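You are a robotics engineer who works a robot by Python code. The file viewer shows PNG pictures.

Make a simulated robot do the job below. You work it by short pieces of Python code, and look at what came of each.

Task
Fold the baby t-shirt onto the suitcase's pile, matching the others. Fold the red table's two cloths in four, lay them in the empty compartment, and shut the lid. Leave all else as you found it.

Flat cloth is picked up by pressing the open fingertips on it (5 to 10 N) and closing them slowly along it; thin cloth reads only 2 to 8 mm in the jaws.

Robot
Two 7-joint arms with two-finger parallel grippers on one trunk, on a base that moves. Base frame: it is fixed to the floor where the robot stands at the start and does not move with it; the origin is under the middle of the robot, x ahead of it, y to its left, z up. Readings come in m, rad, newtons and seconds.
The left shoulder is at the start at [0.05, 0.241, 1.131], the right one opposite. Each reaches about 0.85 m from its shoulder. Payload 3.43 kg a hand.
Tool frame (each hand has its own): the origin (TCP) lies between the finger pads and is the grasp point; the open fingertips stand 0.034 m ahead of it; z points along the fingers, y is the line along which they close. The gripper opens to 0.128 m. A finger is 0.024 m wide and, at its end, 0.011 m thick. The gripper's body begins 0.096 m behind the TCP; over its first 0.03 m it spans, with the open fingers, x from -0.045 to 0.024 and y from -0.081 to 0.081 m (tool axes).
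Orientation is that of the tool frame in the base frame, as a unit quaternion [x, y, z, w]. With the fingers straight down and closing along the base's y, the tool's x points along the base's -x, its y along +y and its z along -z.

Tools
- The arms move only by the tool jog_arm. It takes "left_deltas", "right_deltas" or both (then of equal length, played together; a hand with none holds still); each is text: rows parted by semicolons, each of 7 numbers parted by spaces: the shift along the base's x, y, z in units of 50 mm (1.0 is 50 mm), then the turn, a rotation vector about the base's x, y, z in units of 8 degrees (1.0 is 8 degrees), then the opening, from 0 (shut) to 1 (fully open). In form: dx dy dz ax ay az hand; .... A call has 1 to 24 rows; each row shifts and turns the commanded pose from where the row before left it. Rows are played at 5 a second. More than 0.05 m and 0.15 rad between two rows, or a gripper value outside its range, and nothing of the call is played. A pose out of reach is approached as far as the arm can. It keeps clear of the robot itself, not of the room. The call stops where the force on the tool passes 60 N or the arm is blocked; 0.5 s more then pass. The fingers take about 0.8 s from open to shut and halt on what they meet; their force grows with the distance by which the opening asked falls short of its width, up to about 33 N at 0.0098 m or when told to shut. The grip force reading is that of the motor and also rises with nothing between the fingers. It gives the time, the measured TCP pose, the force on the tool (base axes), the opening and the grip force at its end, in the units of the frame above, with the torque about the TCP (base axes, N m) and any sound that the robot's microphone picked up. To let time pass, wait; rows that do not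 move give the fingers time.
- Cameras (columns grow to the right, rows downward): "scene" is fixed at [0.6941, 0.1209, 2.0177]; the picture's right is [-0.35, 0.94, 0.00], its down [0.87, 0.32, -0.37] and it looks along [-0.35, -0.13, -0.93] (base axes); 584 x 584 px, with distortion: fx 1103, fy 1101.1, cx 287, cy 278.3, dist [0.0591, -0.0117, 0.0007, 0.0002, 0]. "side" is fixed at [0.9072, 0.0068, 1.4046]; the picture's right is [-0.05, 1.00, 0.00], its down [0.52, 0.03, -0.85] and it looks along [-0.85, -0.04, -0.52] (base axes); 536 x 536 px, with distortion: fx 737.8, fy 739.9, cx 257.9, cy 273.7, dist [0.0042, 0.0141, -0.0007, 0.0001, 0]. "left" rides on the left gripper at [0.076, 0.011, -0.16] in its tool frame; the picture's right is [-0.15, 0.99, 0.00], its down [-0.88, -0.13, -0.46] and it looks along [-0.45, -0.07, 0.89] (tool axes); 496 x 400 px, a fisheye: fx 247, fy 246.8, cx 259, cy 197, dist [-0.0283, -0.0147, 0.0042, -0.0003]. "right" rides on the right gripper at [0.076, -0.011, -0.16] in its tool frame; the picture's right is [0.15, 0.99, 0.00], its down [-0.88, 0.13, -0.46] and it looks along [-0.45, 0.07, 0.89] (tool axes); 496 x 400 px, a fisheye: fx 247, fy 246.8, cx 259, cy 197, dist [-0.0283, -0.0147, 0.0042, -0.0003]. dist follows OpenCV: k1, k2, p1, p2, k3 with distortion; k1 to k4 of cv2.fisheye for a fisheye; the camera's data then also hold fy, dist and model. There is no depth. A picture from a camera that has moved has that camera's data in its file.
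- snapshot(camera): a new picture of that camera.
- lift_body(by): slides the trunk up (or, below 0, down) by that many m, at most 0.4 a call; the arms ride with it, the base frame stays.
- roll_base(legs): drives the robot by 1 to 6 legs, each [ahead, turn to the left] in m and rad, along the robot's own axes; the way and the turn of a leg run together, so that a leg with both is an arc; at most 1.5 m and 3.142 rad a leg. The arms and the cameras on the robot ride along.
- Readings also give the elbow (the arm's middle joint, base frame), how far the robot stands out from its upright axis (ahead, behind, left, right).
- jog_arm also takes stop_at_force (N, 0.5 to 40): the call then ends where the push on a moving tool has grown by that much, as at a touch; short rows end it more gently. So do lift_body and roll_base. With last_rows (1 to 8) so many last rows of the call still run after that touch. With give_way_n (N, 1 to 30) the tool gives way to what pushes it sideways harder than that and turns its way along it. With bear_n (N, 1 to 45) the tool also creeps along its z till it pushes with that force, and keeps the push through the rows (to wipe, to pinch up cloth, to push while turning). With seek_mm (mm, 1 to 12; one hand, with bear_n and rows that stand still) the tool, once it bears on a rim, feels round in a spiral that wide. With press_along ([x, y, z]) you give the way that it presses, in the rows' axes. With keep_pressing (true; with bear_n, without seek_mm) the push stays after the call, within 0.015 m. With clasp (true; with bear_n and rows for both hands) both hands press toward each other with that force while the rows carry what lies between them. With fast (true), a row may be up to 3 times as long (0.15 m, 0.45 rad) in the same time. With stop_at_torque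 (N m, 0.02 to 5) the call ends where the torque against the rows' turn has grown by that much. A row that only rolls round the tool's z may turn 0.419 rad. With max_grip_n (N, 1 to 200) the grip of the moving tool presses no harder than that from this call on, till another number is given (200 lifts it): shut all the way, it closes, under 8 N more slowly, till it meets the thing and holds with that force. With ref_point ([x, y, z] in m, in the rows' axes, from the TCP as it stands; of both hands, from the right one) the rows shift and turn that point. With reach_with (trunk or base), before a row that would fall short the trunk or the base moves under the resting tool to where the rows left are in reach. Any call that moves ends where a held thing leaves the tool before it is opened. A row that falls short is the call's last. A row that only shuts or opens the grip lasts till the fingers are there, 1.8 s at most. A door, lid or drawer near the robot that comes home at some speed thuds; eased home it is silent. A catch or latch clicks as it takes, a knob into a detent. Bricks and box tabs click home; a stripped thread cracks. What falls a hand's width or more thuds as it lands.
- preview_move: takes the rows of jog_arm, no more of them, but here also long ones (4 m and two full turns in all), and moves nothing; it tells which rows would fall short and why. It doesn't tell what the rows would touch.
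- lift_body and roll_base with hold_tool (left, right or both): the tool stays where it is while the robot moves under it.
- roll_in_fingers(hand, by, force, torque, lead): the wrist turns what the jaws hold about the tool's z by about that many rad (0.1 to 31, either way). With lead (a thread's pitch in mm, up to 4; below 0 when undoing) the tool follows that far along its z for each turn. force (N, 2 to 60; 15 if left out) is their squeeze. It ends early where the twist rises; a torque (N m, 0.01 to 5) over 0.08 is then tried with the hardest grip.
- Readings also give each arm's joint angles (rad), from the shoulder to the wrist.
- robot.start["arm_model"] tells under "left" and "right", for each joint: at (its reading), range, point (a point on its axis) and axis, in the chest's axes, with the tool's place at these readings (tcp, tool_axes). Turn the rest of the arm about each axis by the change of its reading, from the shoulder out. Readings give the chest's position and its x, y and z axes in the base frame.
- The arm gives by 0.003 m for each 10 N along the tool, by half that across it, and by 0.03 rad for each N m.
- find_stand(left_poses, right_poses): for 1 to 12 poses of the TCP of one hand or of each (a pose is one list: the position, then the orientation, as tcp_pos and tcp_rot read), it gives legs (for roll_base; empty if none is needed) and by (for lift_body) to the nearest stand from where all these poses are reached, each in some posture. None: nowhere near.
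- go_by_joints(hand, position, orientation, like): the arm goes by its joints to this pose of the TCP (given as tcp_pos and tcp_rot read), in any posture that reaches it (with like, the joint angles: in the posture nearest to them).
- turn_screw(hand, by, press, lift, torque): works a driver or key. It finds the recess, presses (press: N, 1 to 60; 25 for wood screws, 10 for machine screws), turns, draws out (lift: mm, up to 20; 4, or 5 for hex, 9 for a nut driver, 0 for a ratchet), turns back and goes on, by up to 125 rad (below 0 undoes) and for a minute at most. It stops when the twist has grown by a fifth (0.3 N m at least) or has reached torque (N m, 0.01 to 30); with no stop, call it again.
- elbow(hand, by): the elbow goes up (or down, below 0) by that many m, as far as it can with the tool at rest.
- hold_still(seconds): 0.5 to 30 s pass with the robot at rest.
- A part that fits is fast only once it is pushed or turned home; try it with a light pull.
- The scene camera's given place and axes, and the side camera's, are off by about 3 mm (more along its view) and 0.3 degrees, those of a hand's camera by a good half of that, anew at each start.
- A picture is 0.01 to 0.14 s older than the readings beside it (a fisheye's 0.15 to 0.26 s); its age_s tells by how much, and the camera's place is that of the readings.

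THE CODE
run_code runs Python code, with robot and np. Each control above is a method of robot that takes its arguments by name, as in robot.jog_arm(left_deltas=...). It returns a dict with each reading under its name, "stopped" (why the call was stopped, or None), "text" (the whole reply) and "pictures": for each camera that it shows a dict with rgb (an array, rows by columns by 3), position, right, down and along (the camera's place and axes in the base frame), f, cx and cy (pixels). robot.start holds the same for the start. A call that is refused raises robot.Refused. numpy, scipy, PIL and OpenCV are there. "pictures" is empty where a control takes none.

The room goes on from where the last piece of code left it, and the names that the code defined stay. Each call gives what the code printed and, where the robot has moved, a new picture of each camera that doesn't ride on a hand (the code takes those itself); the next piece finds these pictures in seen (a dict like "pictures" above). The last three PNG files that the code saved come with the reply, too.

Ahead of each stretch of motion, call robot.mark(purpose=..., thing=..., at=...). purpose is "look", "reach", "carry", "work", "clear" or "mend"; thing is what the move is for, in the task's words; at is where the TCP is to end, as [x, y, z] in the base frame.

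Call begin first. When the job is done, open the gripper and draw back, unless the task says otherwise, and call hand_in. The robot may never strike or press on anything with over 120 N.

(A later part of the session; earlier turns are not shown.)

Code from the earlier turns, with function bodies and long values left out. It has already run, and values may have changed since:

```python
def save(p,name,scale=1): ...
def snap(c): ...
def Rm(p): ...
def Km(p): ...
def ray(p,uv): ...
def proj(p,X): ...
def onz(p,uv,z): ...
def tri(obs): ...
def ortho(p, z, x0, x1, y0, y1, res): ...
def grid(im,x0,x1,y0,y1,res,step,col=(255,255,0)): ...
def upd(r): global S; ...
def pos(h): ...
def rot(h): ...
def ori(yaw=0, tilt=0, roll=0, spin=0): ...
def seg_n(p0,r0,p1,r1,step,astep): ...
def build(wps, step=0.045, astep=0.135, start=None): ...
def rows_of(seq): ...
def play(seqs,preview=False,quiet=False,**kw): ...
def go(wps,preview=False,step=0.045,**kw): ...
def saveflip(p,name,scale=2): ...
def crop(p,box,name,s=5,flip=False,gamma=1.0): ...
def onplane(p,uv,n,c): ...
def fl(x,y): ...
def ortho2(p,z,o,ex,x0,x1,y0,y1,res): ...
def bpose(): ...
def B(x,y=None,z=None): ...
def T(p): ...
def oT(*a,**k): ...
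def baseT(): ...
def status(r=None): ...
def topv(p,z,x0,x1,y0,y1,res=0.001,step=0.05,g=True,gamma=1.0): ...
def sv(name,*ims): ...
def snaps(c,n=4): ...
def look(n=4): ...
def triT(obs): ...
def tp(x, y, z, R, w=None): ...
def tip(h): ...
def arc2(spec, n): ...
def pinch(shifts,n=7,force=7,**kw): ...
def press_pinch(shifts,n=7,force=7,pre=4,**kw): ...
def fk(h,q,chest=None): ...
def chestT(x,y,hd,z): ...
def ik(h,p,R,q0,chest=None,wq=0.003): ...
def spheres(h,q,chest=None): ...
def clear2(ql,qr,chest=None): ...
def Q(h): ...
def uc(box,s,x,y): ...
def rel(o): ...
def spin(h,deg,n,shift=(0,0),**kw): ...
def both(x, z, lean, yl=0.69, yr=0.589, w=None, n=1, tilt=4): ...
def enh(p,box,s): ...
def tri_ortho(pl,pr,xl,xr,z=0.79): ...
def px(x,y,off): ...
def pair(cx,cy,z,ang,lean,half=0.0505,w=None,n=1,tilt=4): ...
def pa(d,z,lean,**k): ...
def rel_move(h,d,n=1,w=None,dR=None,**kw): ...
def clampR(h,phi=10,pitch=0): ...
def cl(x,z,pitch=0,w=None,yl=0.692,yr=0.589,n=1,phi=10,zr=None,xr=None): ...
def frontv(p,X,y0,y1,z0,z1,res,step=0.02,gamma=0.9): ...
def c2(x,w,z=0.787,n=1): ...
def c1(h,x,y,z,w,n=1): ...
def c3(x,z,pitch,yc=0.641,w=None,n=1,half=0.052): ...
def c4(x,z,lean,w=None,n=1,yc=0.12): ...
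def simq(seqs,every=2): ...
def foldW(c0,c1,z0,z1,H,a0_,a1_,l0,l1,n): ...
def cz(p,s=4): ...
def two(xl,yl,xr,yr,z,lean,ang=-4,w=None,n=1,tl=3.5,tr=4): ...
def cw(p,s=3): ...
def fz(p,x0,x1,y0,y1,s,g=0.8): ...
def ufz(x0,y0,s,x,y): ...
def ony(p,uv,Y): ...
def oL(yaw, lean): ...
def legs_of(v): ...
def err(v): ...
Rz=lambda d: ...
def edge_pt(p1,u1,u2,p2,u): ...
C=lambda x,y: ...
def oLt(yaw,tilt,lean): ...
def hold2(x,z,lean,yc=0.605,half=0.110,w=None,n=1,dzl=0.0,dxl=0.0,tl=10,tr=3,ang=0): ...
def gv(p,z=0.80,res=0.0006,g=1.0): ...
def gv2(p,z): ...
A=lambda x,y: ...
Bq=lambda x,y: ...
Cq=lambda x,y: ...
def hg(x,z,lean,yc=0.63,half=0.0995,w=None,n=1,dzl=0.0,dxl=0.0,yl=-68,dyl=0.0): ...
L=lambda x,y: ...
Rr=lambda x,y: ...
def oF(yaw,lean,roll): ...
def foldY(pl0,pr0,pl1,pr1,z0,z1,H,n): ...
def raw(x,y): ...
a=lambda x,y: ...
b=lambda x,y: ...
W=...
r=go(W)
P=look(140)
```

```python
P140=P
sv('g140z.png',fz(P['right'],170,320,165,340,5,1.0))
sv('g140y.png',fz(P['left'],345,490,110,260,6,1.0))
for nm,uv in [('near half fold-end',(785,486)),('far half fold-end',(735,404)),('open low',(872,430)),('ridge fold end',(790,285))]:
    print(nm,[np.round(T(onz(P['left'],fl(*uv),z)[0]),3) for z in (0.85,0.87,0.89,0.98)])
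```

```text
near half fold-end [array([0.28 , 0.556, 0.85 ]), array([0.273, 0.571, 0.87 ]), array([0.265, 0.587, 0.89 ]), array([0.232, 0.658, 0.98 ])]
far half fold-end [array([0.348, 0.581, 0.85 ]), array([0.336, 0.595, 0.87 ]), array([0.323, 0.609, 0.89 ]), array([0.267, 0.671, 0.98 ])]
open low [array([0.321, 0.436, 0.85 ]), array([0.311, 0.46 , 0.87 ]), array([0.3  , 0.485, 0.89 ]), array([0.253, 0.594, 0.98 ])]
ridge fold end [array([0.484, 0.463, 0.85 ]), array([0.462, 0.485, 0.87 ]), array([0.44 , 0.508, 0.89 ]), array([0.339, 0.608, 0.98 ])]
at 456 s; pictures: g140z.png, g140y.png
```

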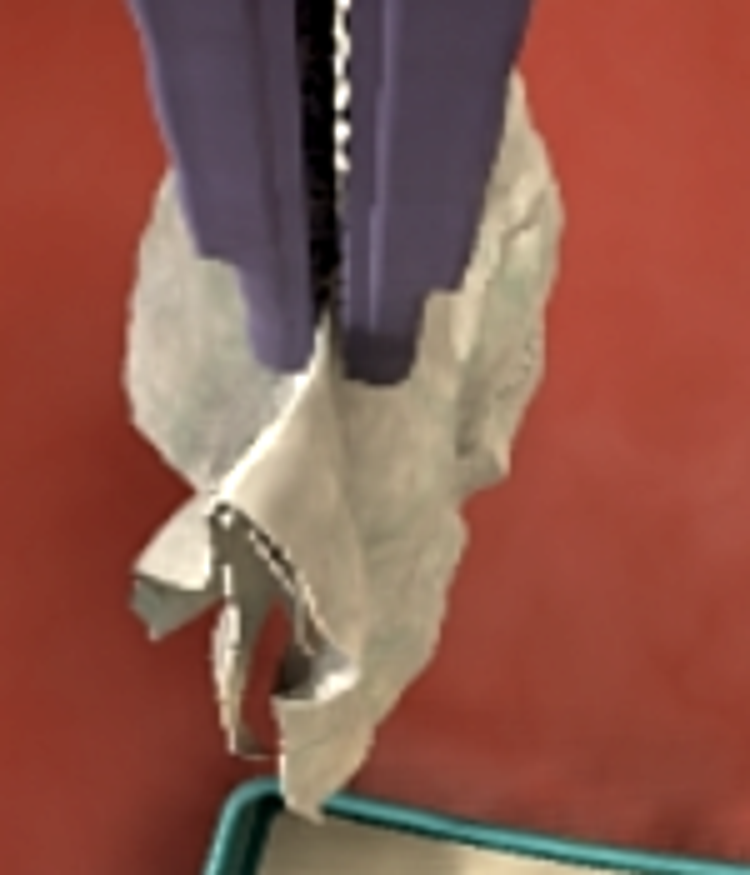

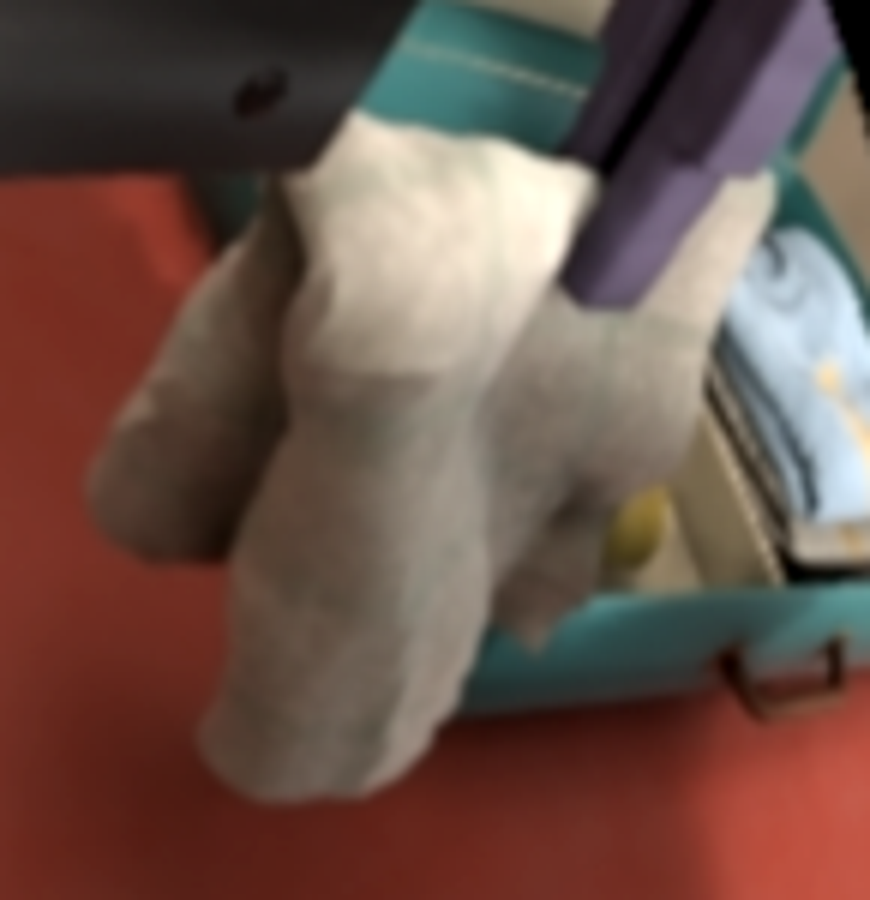

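```python
W=[{'right':tp(0.38,0.47,1.0,oL(93,12),0.0),'n':3},
   {'right':tp(0.45,0.38,0.995,oL(90,36),0.0),'n':4},
   {'right':tp(0.49,0.348,0.96,oL(90,52),0.0),'n':3}]
r=go(W,preview=True); print(r['text'][:100]); print(simq(build(W)))
assert 'every row' in r['text']
robot.mark(purpose='carry',thing='grey cloth',at=B(0.392,0.348,0.855).tolist())
r=go(W)
P=look(141)
saveflip(P['left'],'g141l.png'); saveflip(P['right'],'g141r.png')
```

```text
10 rows: every row is in reach
every row is in reach
[(1, 0.137, np.float64(0.0)), (3, 0.181, np.float64(0.0)), (5, 0.223, np.float64(0.0)), (7, 0.261, np.float64(0.0)), (9, 0.267, np.float64(0.0)), (10, 0.274, np.float64(0.0))]
["right joints allow a turn about the tool's z of: [4.887, -3.316]", 'stops so far: 1']
t 458.7 stopped None baseT [-0.16   0.589  5.302] chest z 1.2085
  left tcp [0.2669 0.7707 0.9728] tip [0.2697 0.7708 0.9389] z [ 0.08  0.01 -1.  ] y [-0.14  0.99 -0.01] F [ 0.   0.  -0.5] op 0.0401 gf 0.0 
     elb [0.11 1.04 1.2 ] q [1.555, 0.667, -1.555, 1.913, 1.484, -1.553, 1.297]
  right tcp [0.4635 0.348  0.9798] tip [0.4903 0.348  0.9589] z [ 0.79 -0.   -0.61] y [-0.61  0.   -0.79] F [ 2.8 -2.   0.4] op 0.003 gf 10.8 
     elb [0.1  0.11 1.18] q [1.44, 1.068, -1.689, 1.962, 0.517, -1.011, -0.202]
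at 459 s; pictures: scene, side, g141l.png, g141r.png
```

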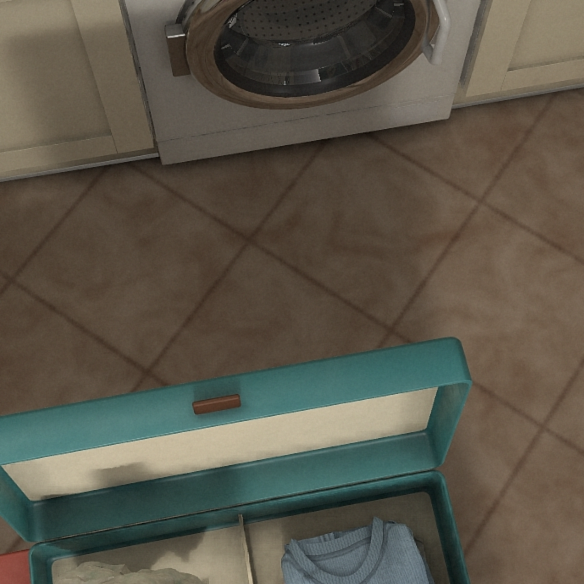

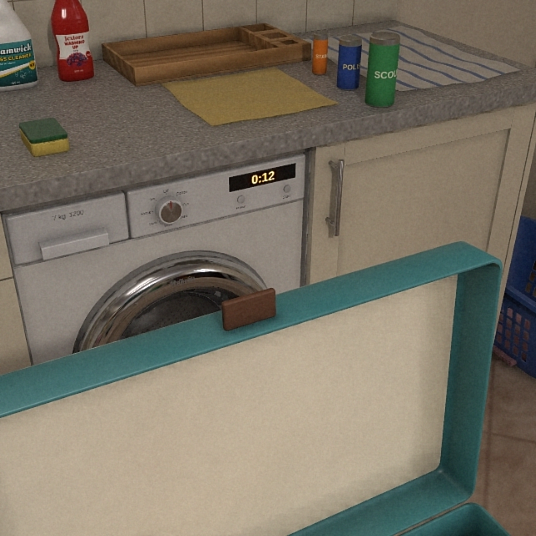

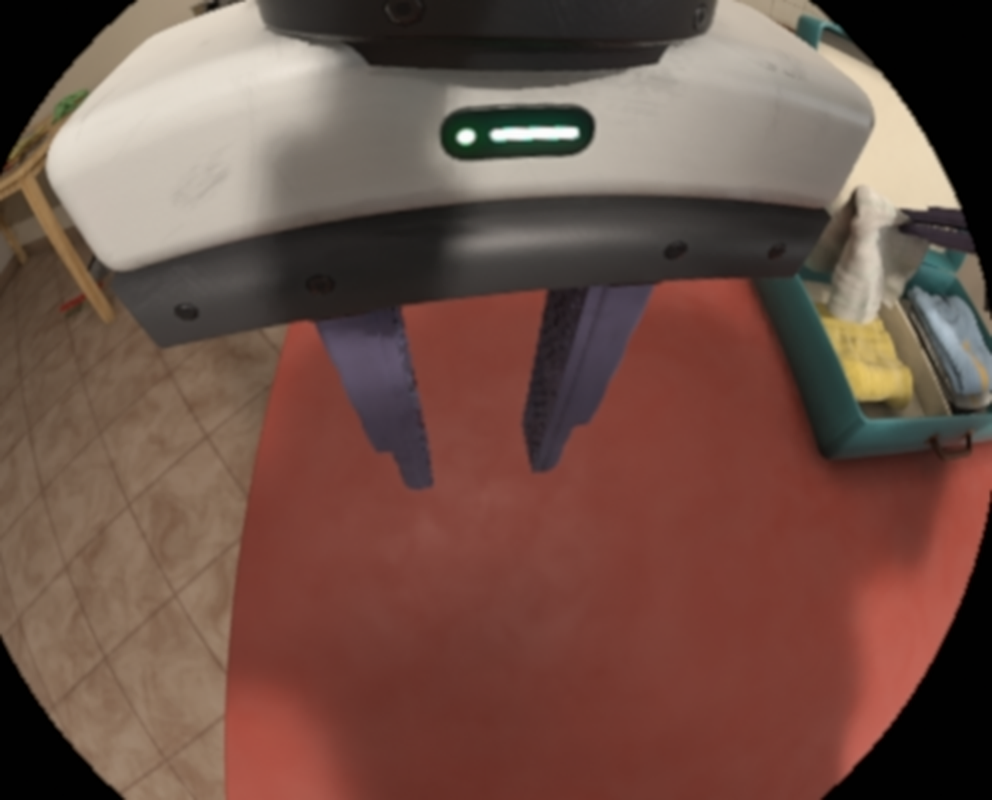

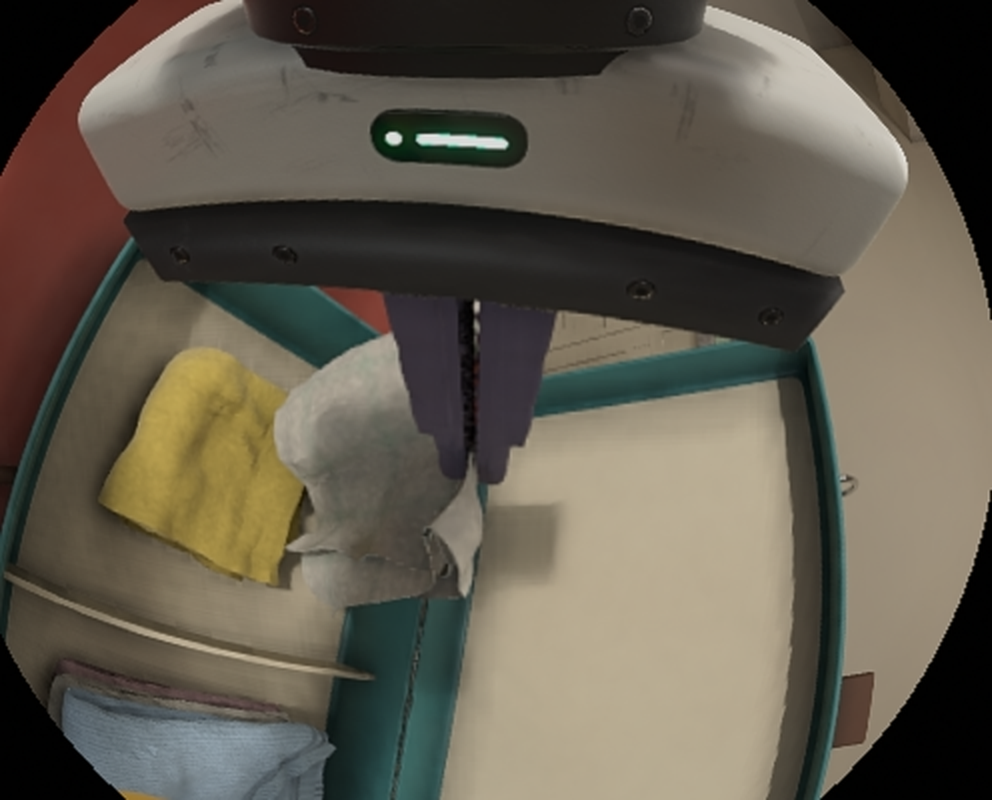

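```python
P141=P
sv('g141z.png',fz(P['right'],120,270,155,320,5,1.0))
sv('g141y.png',fz(P['left'],385,496,80,220,6,1.0))
sc=snap('scene')
from PIL import Image
Image.fromarray(sc['rgb'][500:584,20:280]).resize((1040,336),Image.BICUBIC).save('g141s.png')
print(triT([(P['right'],fl(280,440)),(P['left'],fl(855,322))]))
for nm,uv in [('near fold end',(278,430)),('near upper corner',(290,546)),('near lower',(302,580)),('far upper',(342,605))]:
    print(nm,[np.round(T(onz(P['right'],fl(*uv),z)[0]),3) for z in (0.84,0.86,0.88)])
for nm,uv in [('y1',(100,503)),('y2',(275,585)),('y3',(185,350)),('y4',(285,392))]:
    print(nm,[np.round(T(onz(P['right'],fl(*uv),z)[0]),3) for z in (0.80,)])
```

```text
(array([0.4639, 0.3617, 0.8305]), [[0.7, 0.0], [0.1, 0.4]])
near fold end [array([0.457, 0.364, 0.84 ]), array([0.448, 0.356, 0.86 ]), array([0.439, 0.349, 0.88 ])]
near upper corner [array([0.484, 0.303, 0.84 ]), array([0.473, 0.301, 0.86 ]), array([0.462, 0.298, 0.88 ])]
near lower [array([0.497, 0.287, 0.84 ]), array([0.485, 0.285, 0.86 ]), array([0.472, 0.284, 0.88 ])]
far upper [array([0.529, 0.278, 0.84 ]), array([0.514, 0.278, 0.86 ]), array([0.499, 0.277, 0.88 ])]
y1 [array([0.379, 0.289, 0.8  ])]
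y2 [array([0.503, 0.28 , 0.8  ])]
y3 [array([0.395, 0.395, 0.8  ])]
y4 [array([0.472, 0.405, 0.8  ])]
at 459 s; pictures: g141z.png, g141y.png, g141s.png
```

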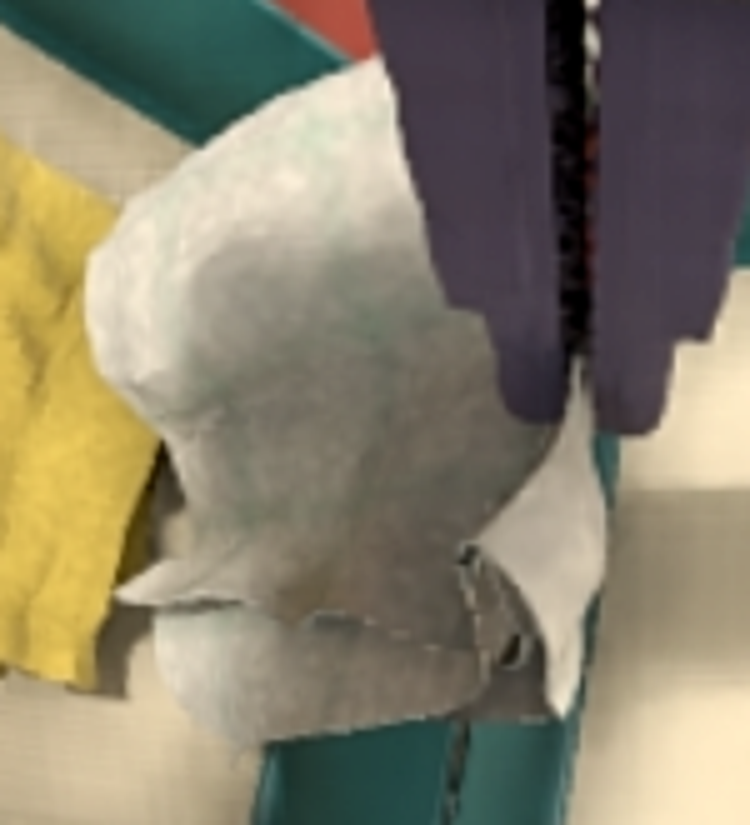

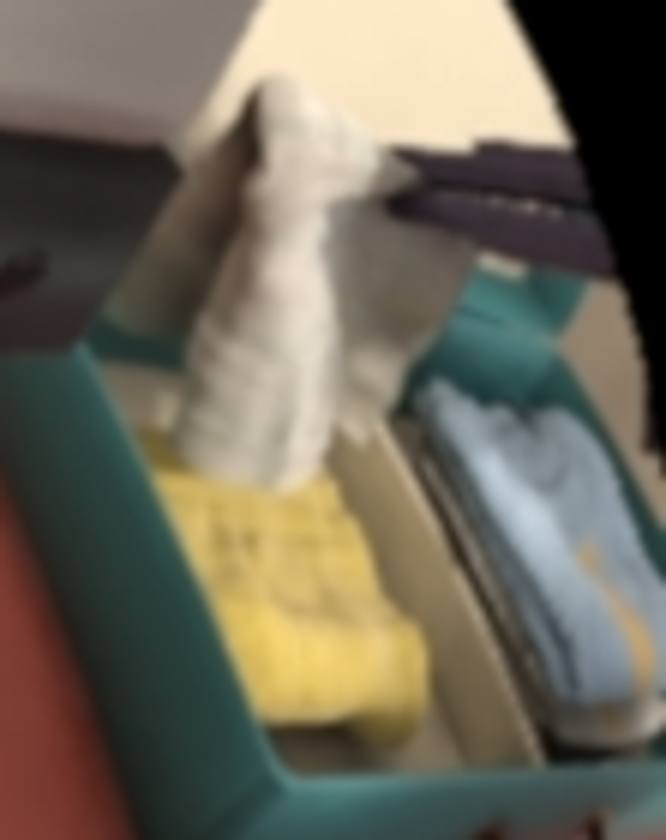

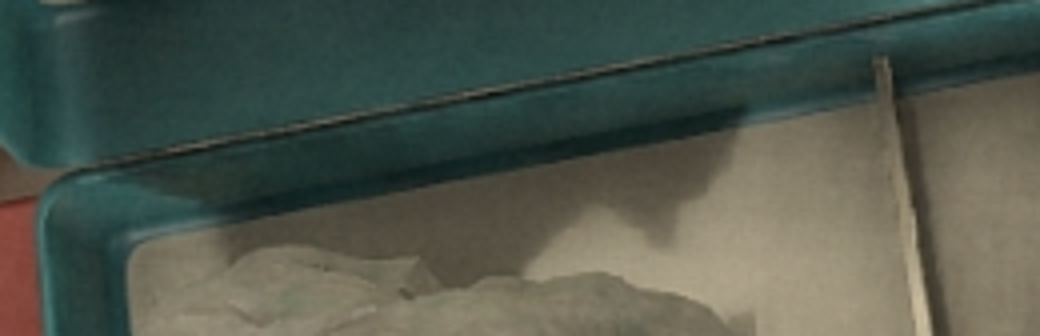

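```python
Y0=0.343
W=[{'right':tp(0.54,Y0,0.952,oL(90,55),0.0),'n':3},
   {'right':tp(0.538,Y0,0.925,oL(90,55),0.0),'n':2},
   {'right':tp(0.50,Y0,0.918,oL(90,54),0.0),'n':3},
   {'right':tp(0.465,Y0,0.904,oL(90,50),0.0),'n':3}]
W2=[{'right':tp(0.43,Y0,0.875,oL(90,43),0.0),'n':3},
   {'right':tp(0.405,Y0,0.845,oL(90,36),0.0),'n':3},
   {'right':tp(0.395,Y0,0.828,oL(90,32),0.0),'n':2}]
r=go(W+W2,preview=True); print(r['text'][:100])
assert 'every row' in r['text']
r=go(W)
P=look(142)
saveflip(P['right'],'g142r.png')
sv('g142z.png',fz(P['right'],120,290,140,340,4,1.0))
sv('g142y.png',fz(P['left'],385,496,80,220,6,1.0))
```

```text
19 rows: every row is in reach
every row is in reach
["right joints allow a turn about the tool's z of: [4.887, -3.316]", 'stops so far: 1']
t 462.0 stopped None baseT [-0.16   0.589  5.302] chest z 1.2103
  left tcp [0.267  0.7707 0.9727] tip [0.2698 0.7709 0.9388] z [ 0.08  0.01 -1.  ] y [-0.14  0.99 -0.01] F [-0.3  0.1 -0.8] op 0.0401 gf 0.0 
     elb [0.11 1.04 1.21] q [1.553, 0.667, -1.557, 1.913, 1.48, -1.552, 1.297]
  right tcp [0.4385 0.343  0.9258] tip [0.4646 0.3429 0.9039] z [ 0.77 -0.   -0.64] y [-0.64 -0.   -0.77] F [ 2.9 -2.3 -1.1] op 0.003 gf 10.3 
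     elb [0.09 0.11 1.17] q [1.311, 1.084, -1.705, 1.979, 0.393, -0.986, -0.127]
at 462 s; pictures: scene, side, g142r.png, g142z.png, g142y.png
```

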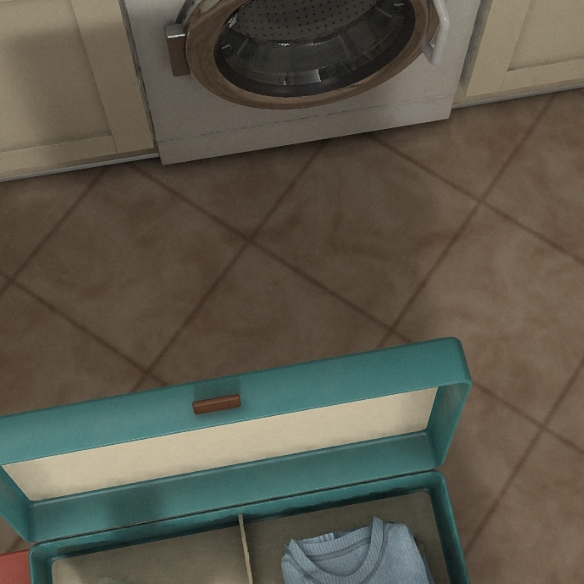

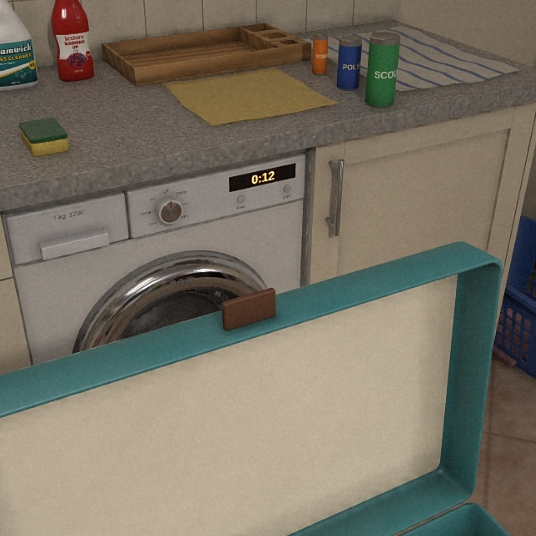

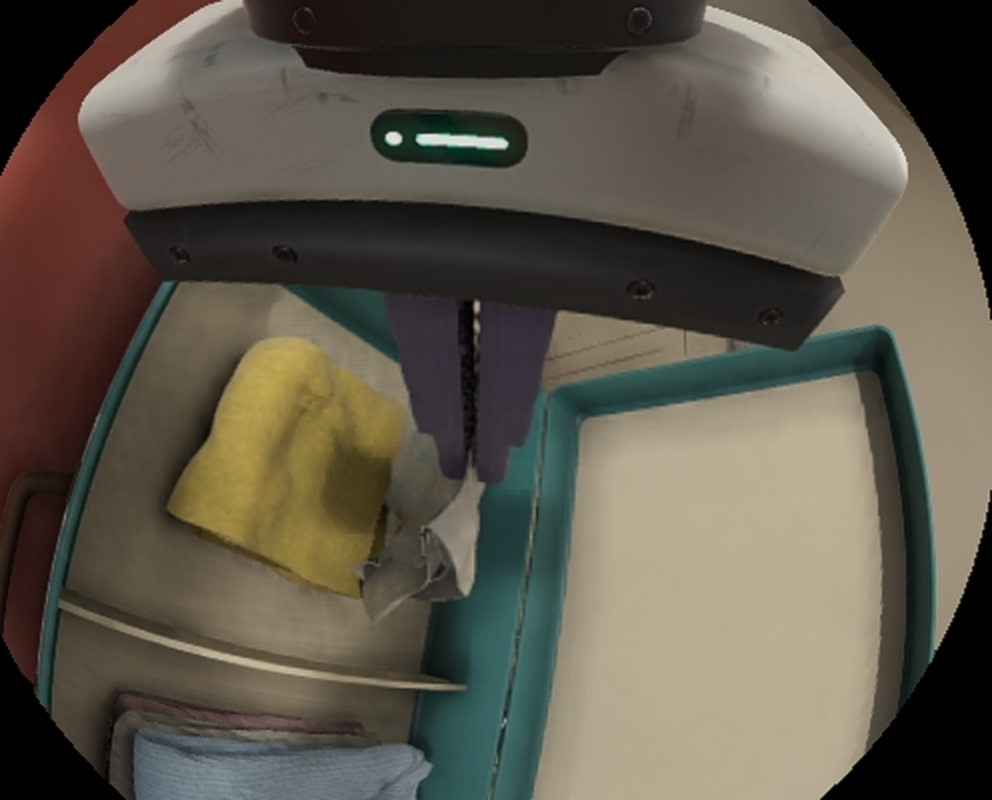

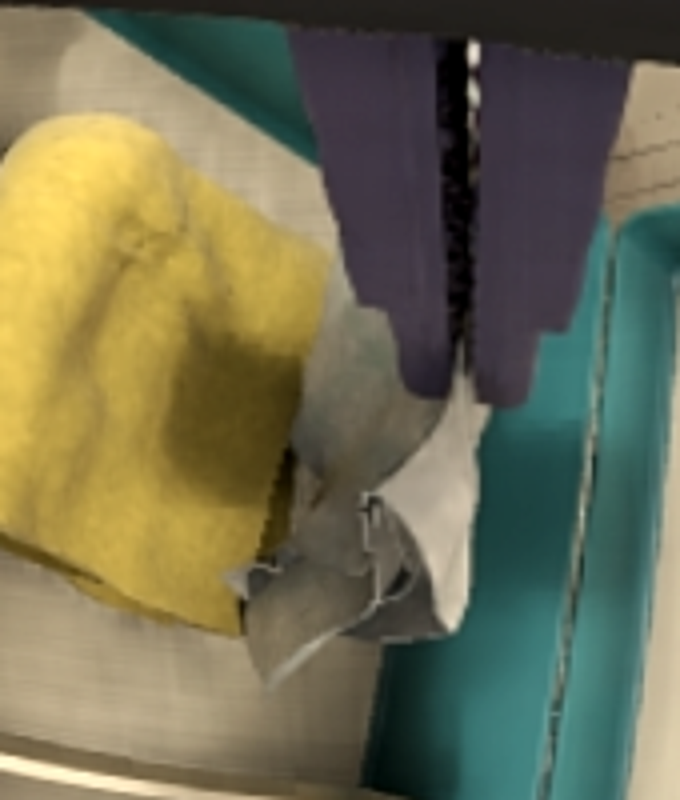

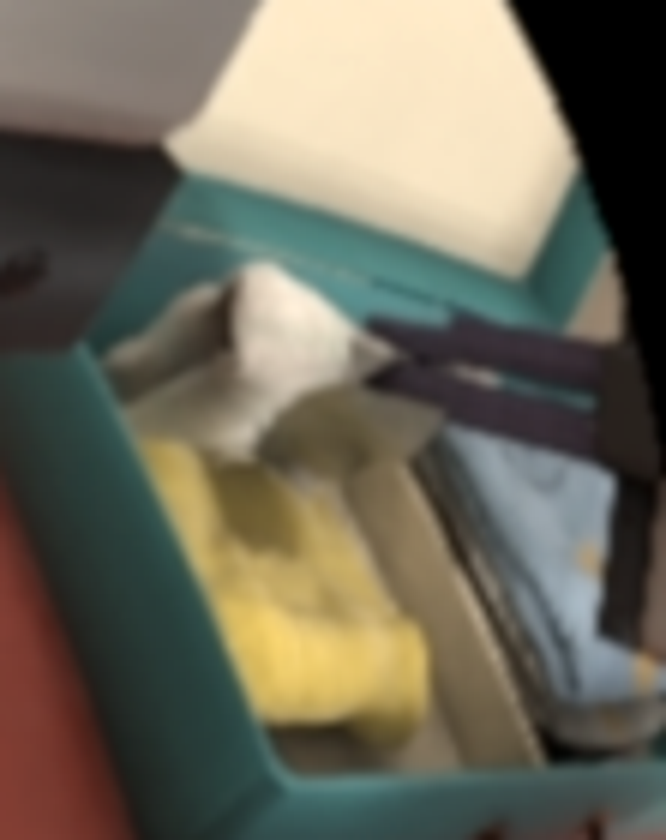

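```python
status()
P=look(143)
for nm,uv in [('y1',(167,512)),('y2',(358,597)),('y3',(262,340)),('y4',(405,410)),('near lower corner',(375,622)),('near upper corner',(352,570))]:
    print(nm,[np.round(T(onz(P['right'],fl(*uv),z)[0]),3) for z in (0.80,0.82)])
saveflip(P['right'],'g143r.png')
```

```text
t 462.0 stopped None baseT [-0.16   0.589  5.302] chest z 1.2103
  left tcp [0.267  0.7707 0.9727] tip [0.2698 0.7709 0.9388] z [ 0.08  0.01 -1.  ] y [-0.14  0.99 -0.01] F [-0.3  0.1 -0.8] op 0.0401 gf 0.0 
     elb [0.11 1.04 1.21] q [1.553, 0.667, -1.557, 1.913, 1.48, -1.552, 1.297]
  right tcp [0.4385 0.343  0.9258] tip [0.4646 0.3429 0.9039] z [ 0.77 -0.   -0.64] y [-0.64 -0.   -0.77] F [ 2.9 -2.3 -1.1] op 0.003 gf 10.3 
     elb [0.09 0.11 1.17] q [1.311, 1.084, -1.705, 1.979, 0.393, -0.986, -0.127]
y1 [array([0.377, 0.289, 0.8  ]), array([0.372, 0.287, 0.82 ])]
y2 [array([0.498, 0.279, 0.8  ]), array([0.483, 0.278, 0.82 ])]
y3 [array([0.394, 0.394, 0.8  ]), array([0.388, 0.384, 0.82 ])]
y4 [array([0.502, 0.404, 0.8  ]), array([0.487, 0.393, 0.82 ])]
near lower corner [array([0.514, 0.266, 0.8  ]), array([0.498, 0.267, 0.82 ])]
near upper corner [array([0.49 , 0.294, 0.8  ]), array([0.476, 0.292, 0.82 ])]
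at 462 s; pictures: g143r.png
```

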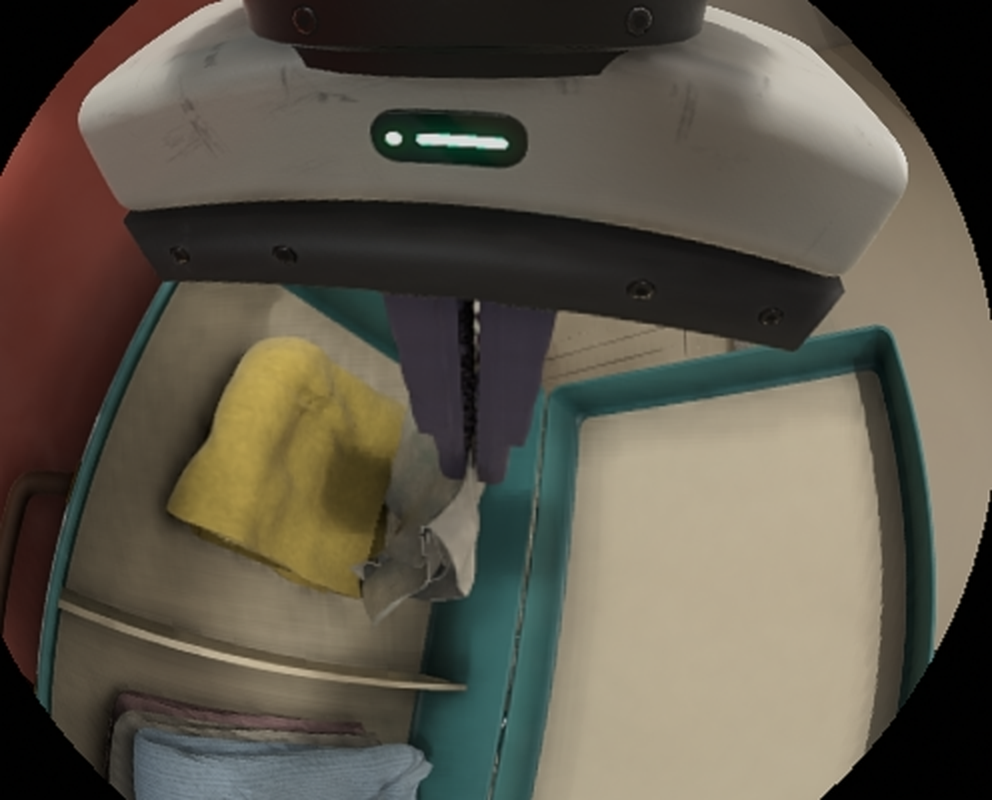

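```python
robot.mark(purpose='carry',thing='grey cloth',at=B(0.377,0.343,0.857).tolist())
r=go(W2)
P=look(144)
saveflip(P['right'],'g144r.png')
sv('g144z.png',fz(P['right'],170,380,140,340,4,1.0))
sv('g144y.png',fz(P['left'],385,496,110,230,6,1.0))
```

```text
["right joints allow a turn about the tool's z of: [4.538, -3.142]", 'stops so far: 1']
t 464.2 stopped None baseT [-0.16   0.589  5.302] chest z 1.2114
  left tcp [0.2669 0.7707 0.9728] tip [0.2697 0.7708 0.9389] z [ 0.08  0.01 -1.  ] y [-0.14  0.99 -0.01] F [-0.1 -0.3 -0.6] op 0.0401 gf 0.1 
     elb [0.11 1.04 1.21] q [1.552, 0.667, -1.559, 1.913, 1.478, -1.55, 1.297]
  right tcp [0.377  0.3432 0.8572] tip [0.395  0.3432 0.8284] z [ 0.53  0.   -0.85] y [-0.85  0.   -0.53] F [ 5.5 -2.1  0.6] op 0.003 gf 10.2 
     elb [0.1  0.11 1.16] q [1.307, 1.073, -1.773, 1.965, 0.7, -1.005, -0.26]
at 464 s; pictures: scene, side, g144r.png, g144z.png, g144y.png
```

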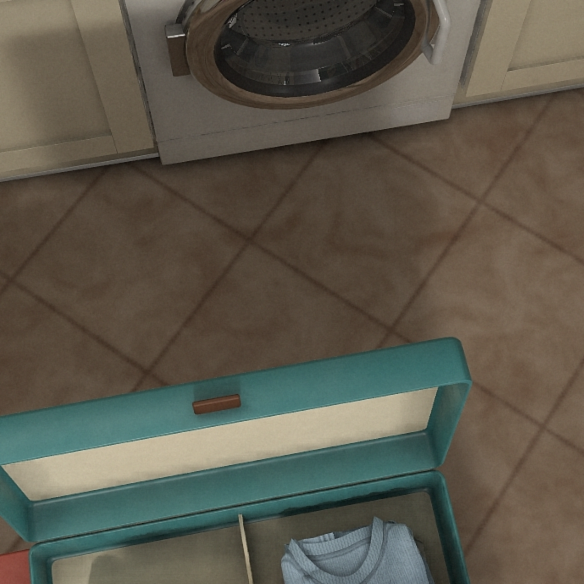

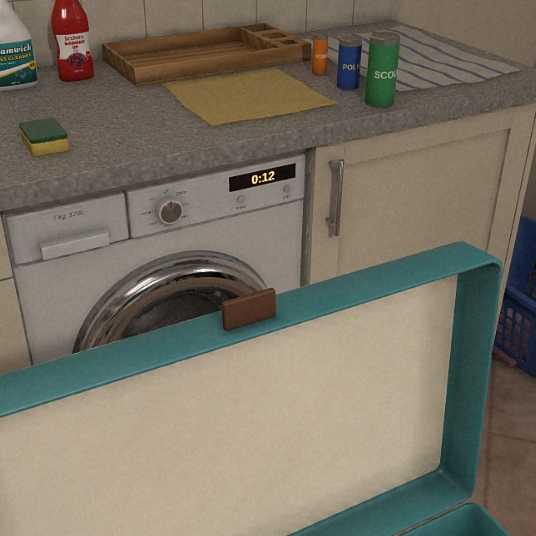

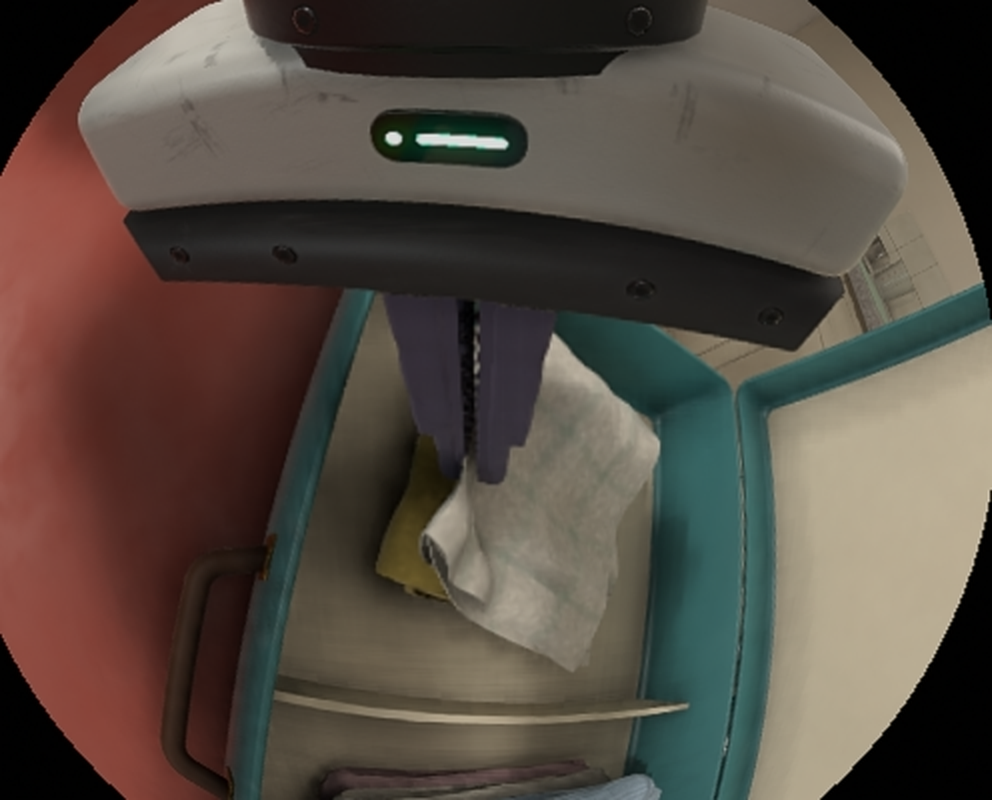

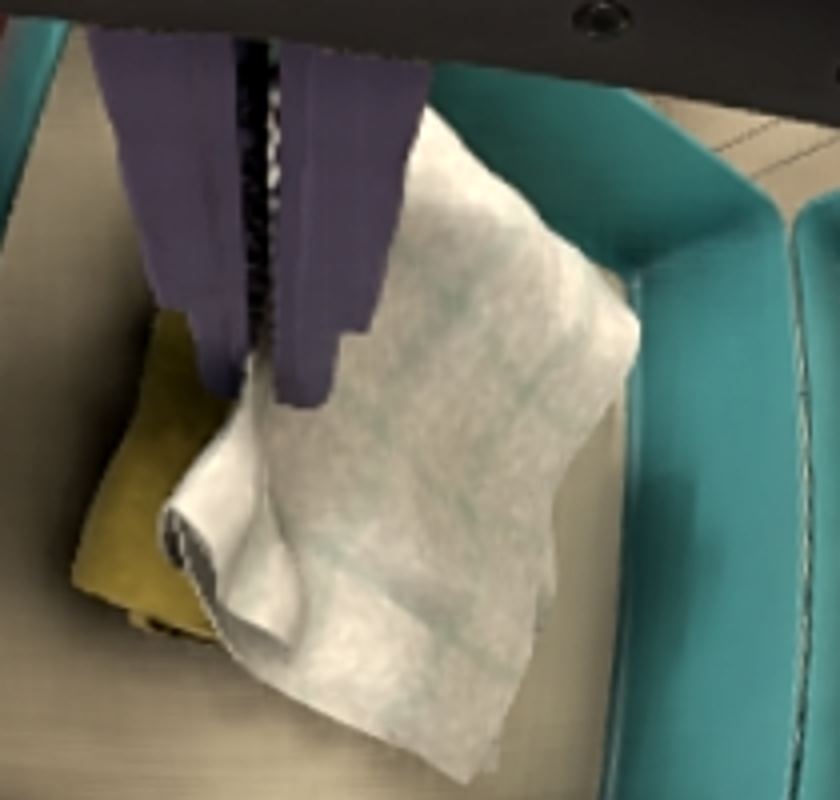

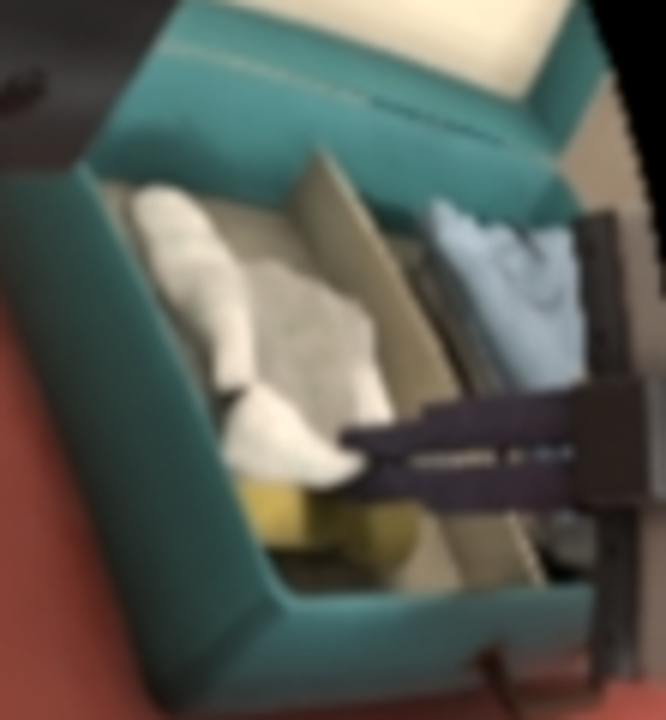

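```python
W=[{'right':tp(0.395,Y0,0.828,oL(90,31),0.022),'n':2},
   {'right':tp(0.385,Y0,0.834,oL(90,27),0.024),'n':2},
   {'right':tp(0.372,Y0,0.850,oL(90,22),0.024),'n':2},
   {'right':tp(0.368,Y0,0.875,oL(90,20),0.026),'n':1},
   {'right':tp(0.40,Y0,0.935,oL(90,16),0.04),'n':2}]
r=go(W,preview=True); print(r['text'][:100])
assert 'every row' in r['text']
robot.mark(purpose='clear',thing='grey cloth',at=B(0.39,0.343,0.968).tolist())
r=go(W)
P=look(145)
saveflip(P['right'],'g145r.png')
sv('g145z.png',fz(P['right'],170,380,160,340,4,1.0))
sv('g145y.png',fz(P['left'],385,496,110,230,6,1.0))
```

```text
9 rows: every row is in reach
every row is in reach
["right joints allow a turn about the tool's z of: [3.665, -2.269]", 'stops so far: 1']
t 466.6 stopped None baseT [-0.16   0.589  5.302] chest z 1.211
  left tcp [0.2669 0.7704 0.9729] tip [0.2697 0.7706 0.939 ] z [ 0.08  0.01 -1.  ] y [-0.14  0.99 -0.01] F [-0.3 -0.5 -1. ] op 0.0401 gf 0.0 
     elb [0.11 1.04 1.21] q [1.552, 0.667, -1.557, 1.913, 1.48, -1.55, 1.297]
  right tcp [0.3904 0.3432 0.9688] tip [0.3998 0.3433 0.9361] z [ 0.28  0.   -0.96] y [-0.96  0.   -0.28] F [ 2.2 -0.5 -2.3] op 0.04 gf 0.0 
     elb [0.12 0.12 1.22] q [1.6, 1.004, -1.658, 1.798, 1.351, -1.33, -0.651]
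at 467 s; pictures: scene, side, g145r.png, g145z.png, g145y.png
```

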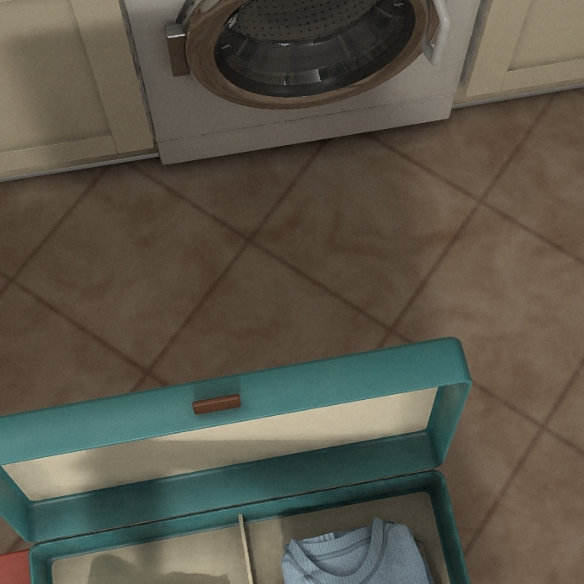

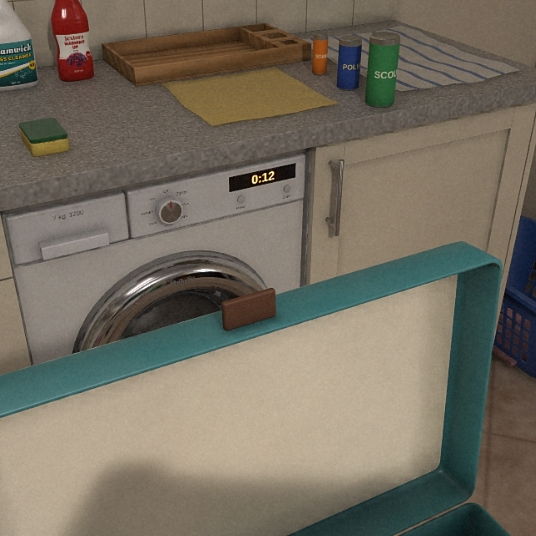

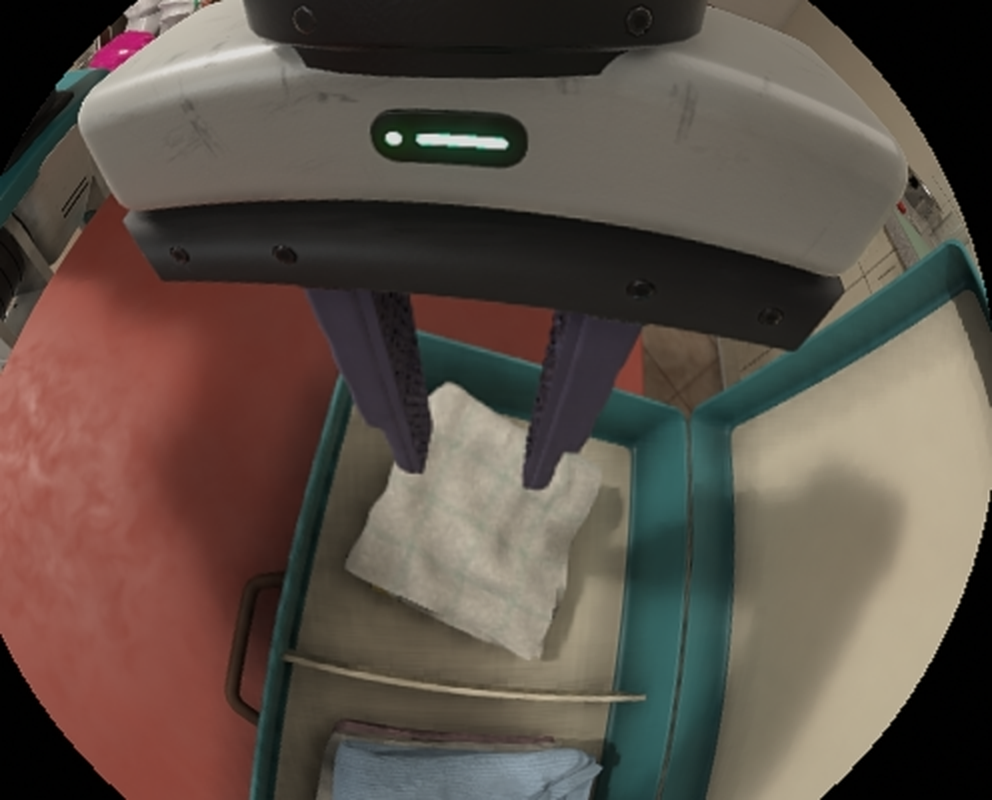

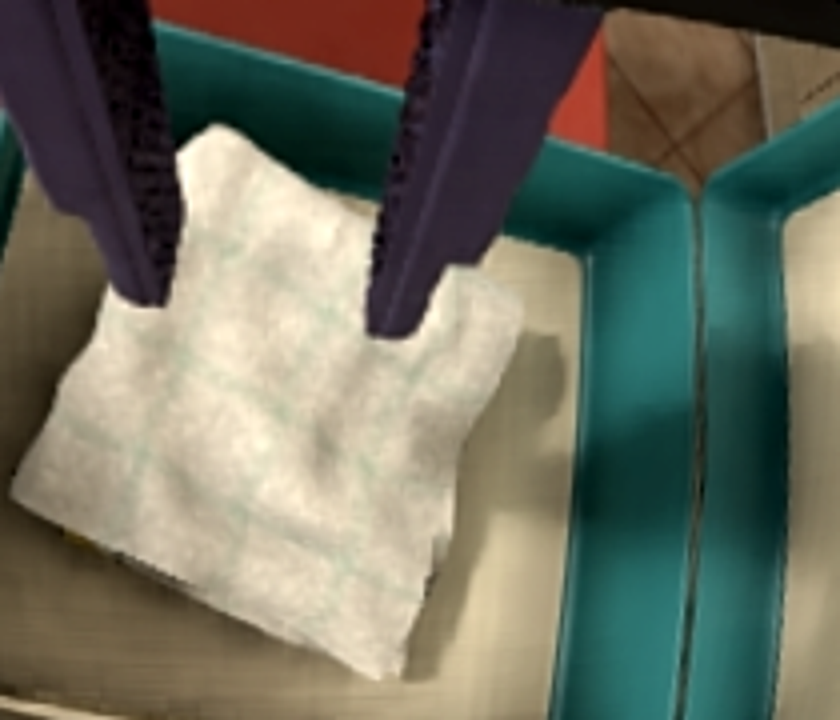

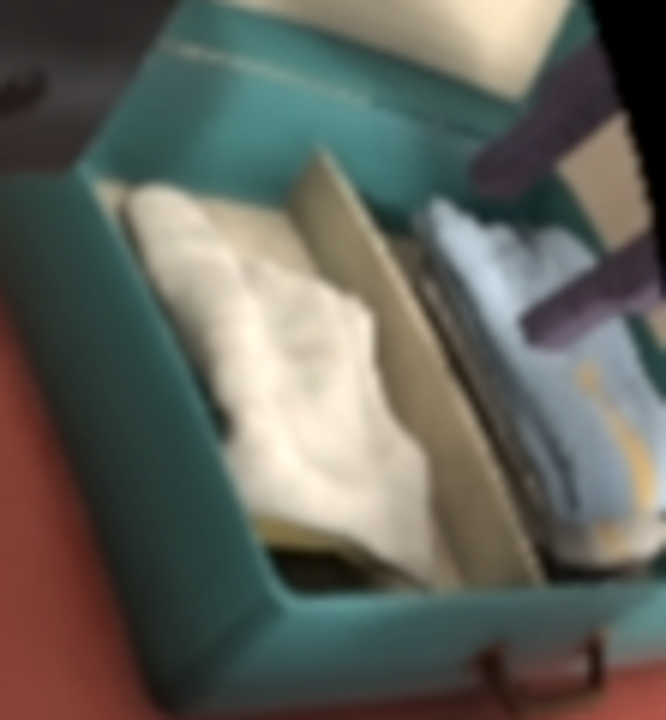

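```python
P145=P
R_=lambda x,y:(P['right'],ufz(170,160,4,x,y)); L_=lambda x,y:(P['left'],ufz(385,110,6,x,y))
for nm,u,v in [('near +Y corner',(218,126),(228,440)),('far +Y corner',(520,310),(150,188)),('near -Y corner',(12,493),(447,585)),('far -Y corner',(385,680),(368,312))]:
    print(nm,triT([R_(*u),L_(*v)]))
sv('g145t.png',topv(P['right'],0.82,0.30,0.60,0.20,0.48,res=0.0005,gamma=0.9),topv(P['left'],0.82,0.30,0.60,0.20,0.48,res=0.0005,gamma=0.9))
```

```text
near +Y corner (array([0.396 , 0.4253, 0.84  ]), [[1.4, -0.2], [0.4, 0.9]])
far +Y corner (array([0.516 , 0.3902, 0.8329]), [[0.7, -0.2], [0.1, 0.5]])
near -Y corner (array([0.3564, 0.2957, 0.8165]), [[2.8, -0.2], [0.7, 1.4]])
far -Y corner (array([0.4867, 0.2562, 0.815 ]), [[2.0, -0.4], [0.4, 1.0]])
at 467 s; pictures: g145t.png
```

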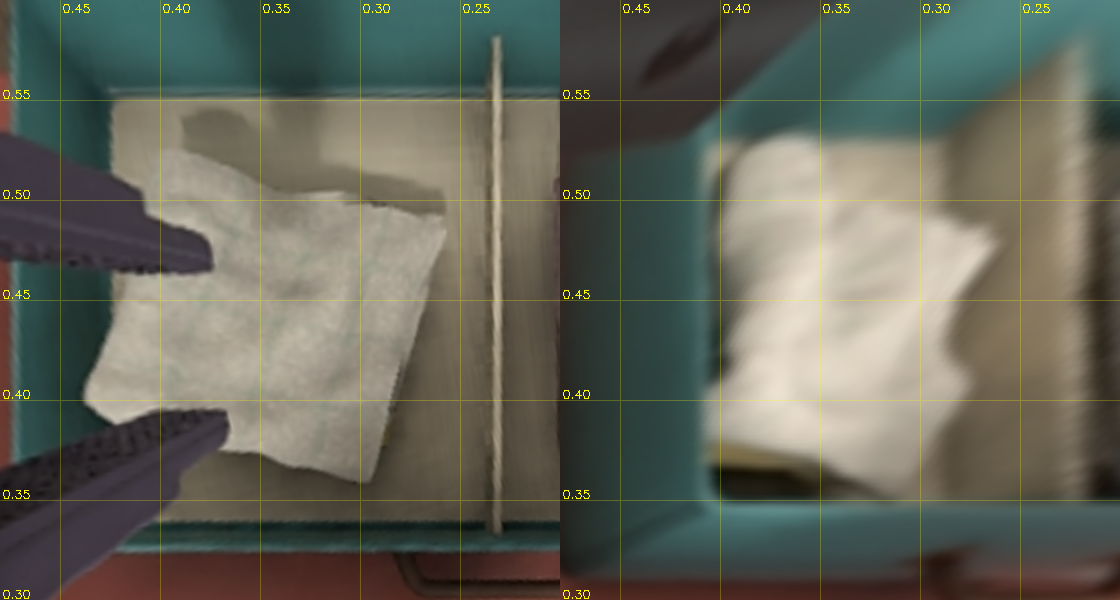

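```python
Rp=oL(74,0)
W=[{'right':tp(0.435,0.38,0.89,oL(79,5),0.07),'n':3},
   {'right':tp(0.449,0.391,0.845,Rp,0.07),'n':3},
   {'right':tp(0.449,0.391,0.815,Rp,0.07),'n':2}]
Wd=[{'right':tp(0.449,0.391,0.790,Rp,0.07),'n':6}]
r=go(W+Wd,preview=True); print(r['text'][:100])
assert 'every row' in r['text']
robot.mark(purpose='work',thing='grey cloth',at=B(0.449,0.391,0.832).tolist())
r=go(W,quiet=True)
r=go(Wd,stop_at_force=7)
P=look(146)
saveflip(P['right'],'g146r.png')
```

```text
14 rows: every row is in reach
every row is in reach
["right joints allow a turn about the tool's z of: [3.665, -2.269]", 'stops so far: 1']
["right joints allow a turn about the tool's z of: [3.665, -2.269]", 'stops so far: 1', "stopped in row 6 (right hand): the force on the tool changed by as much as was asked; the commanded pose now lies on the row's line, as far along as the tool got"]
t 470.3 stopped stopped in row 6 (right hand): the force on the tool changed by as much as was asked; the commanded pose now lies on the row's line, as far along as the tool got baseT [-0.16   0.589  5.302] chest z 1.2106
  left tcp [0.2667 0.7708 0.9727] tip [0.2695 0.7709 0.9388] z [ 0.08  0.01 -1.  ] y [-0.14  0.99 -0.01] F [-0.9 -0.2 -1.3] op 0.0401 gf 0.1 
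     elb [0.11 1.04 1.21] q [1.552, 0.667, -1.557, 1.913, 1.48, -1.55, 1.297]
  right tcp [0.4506 0.3925 0.8365] tip [0.4508 0.3924 0.8025] z [ 0. -0. -1.] y [-0.96  0.28 -0.  ] F [2.  2.  1.1] op 0.0702 gf 0.3 
     elb [0.2  0.25 1.15] q [1.367, 0.513, -1.674, 1.0, 1.525, -1.304, -0.691]
at 470 s; pictures: scene, side, g146r.png
```

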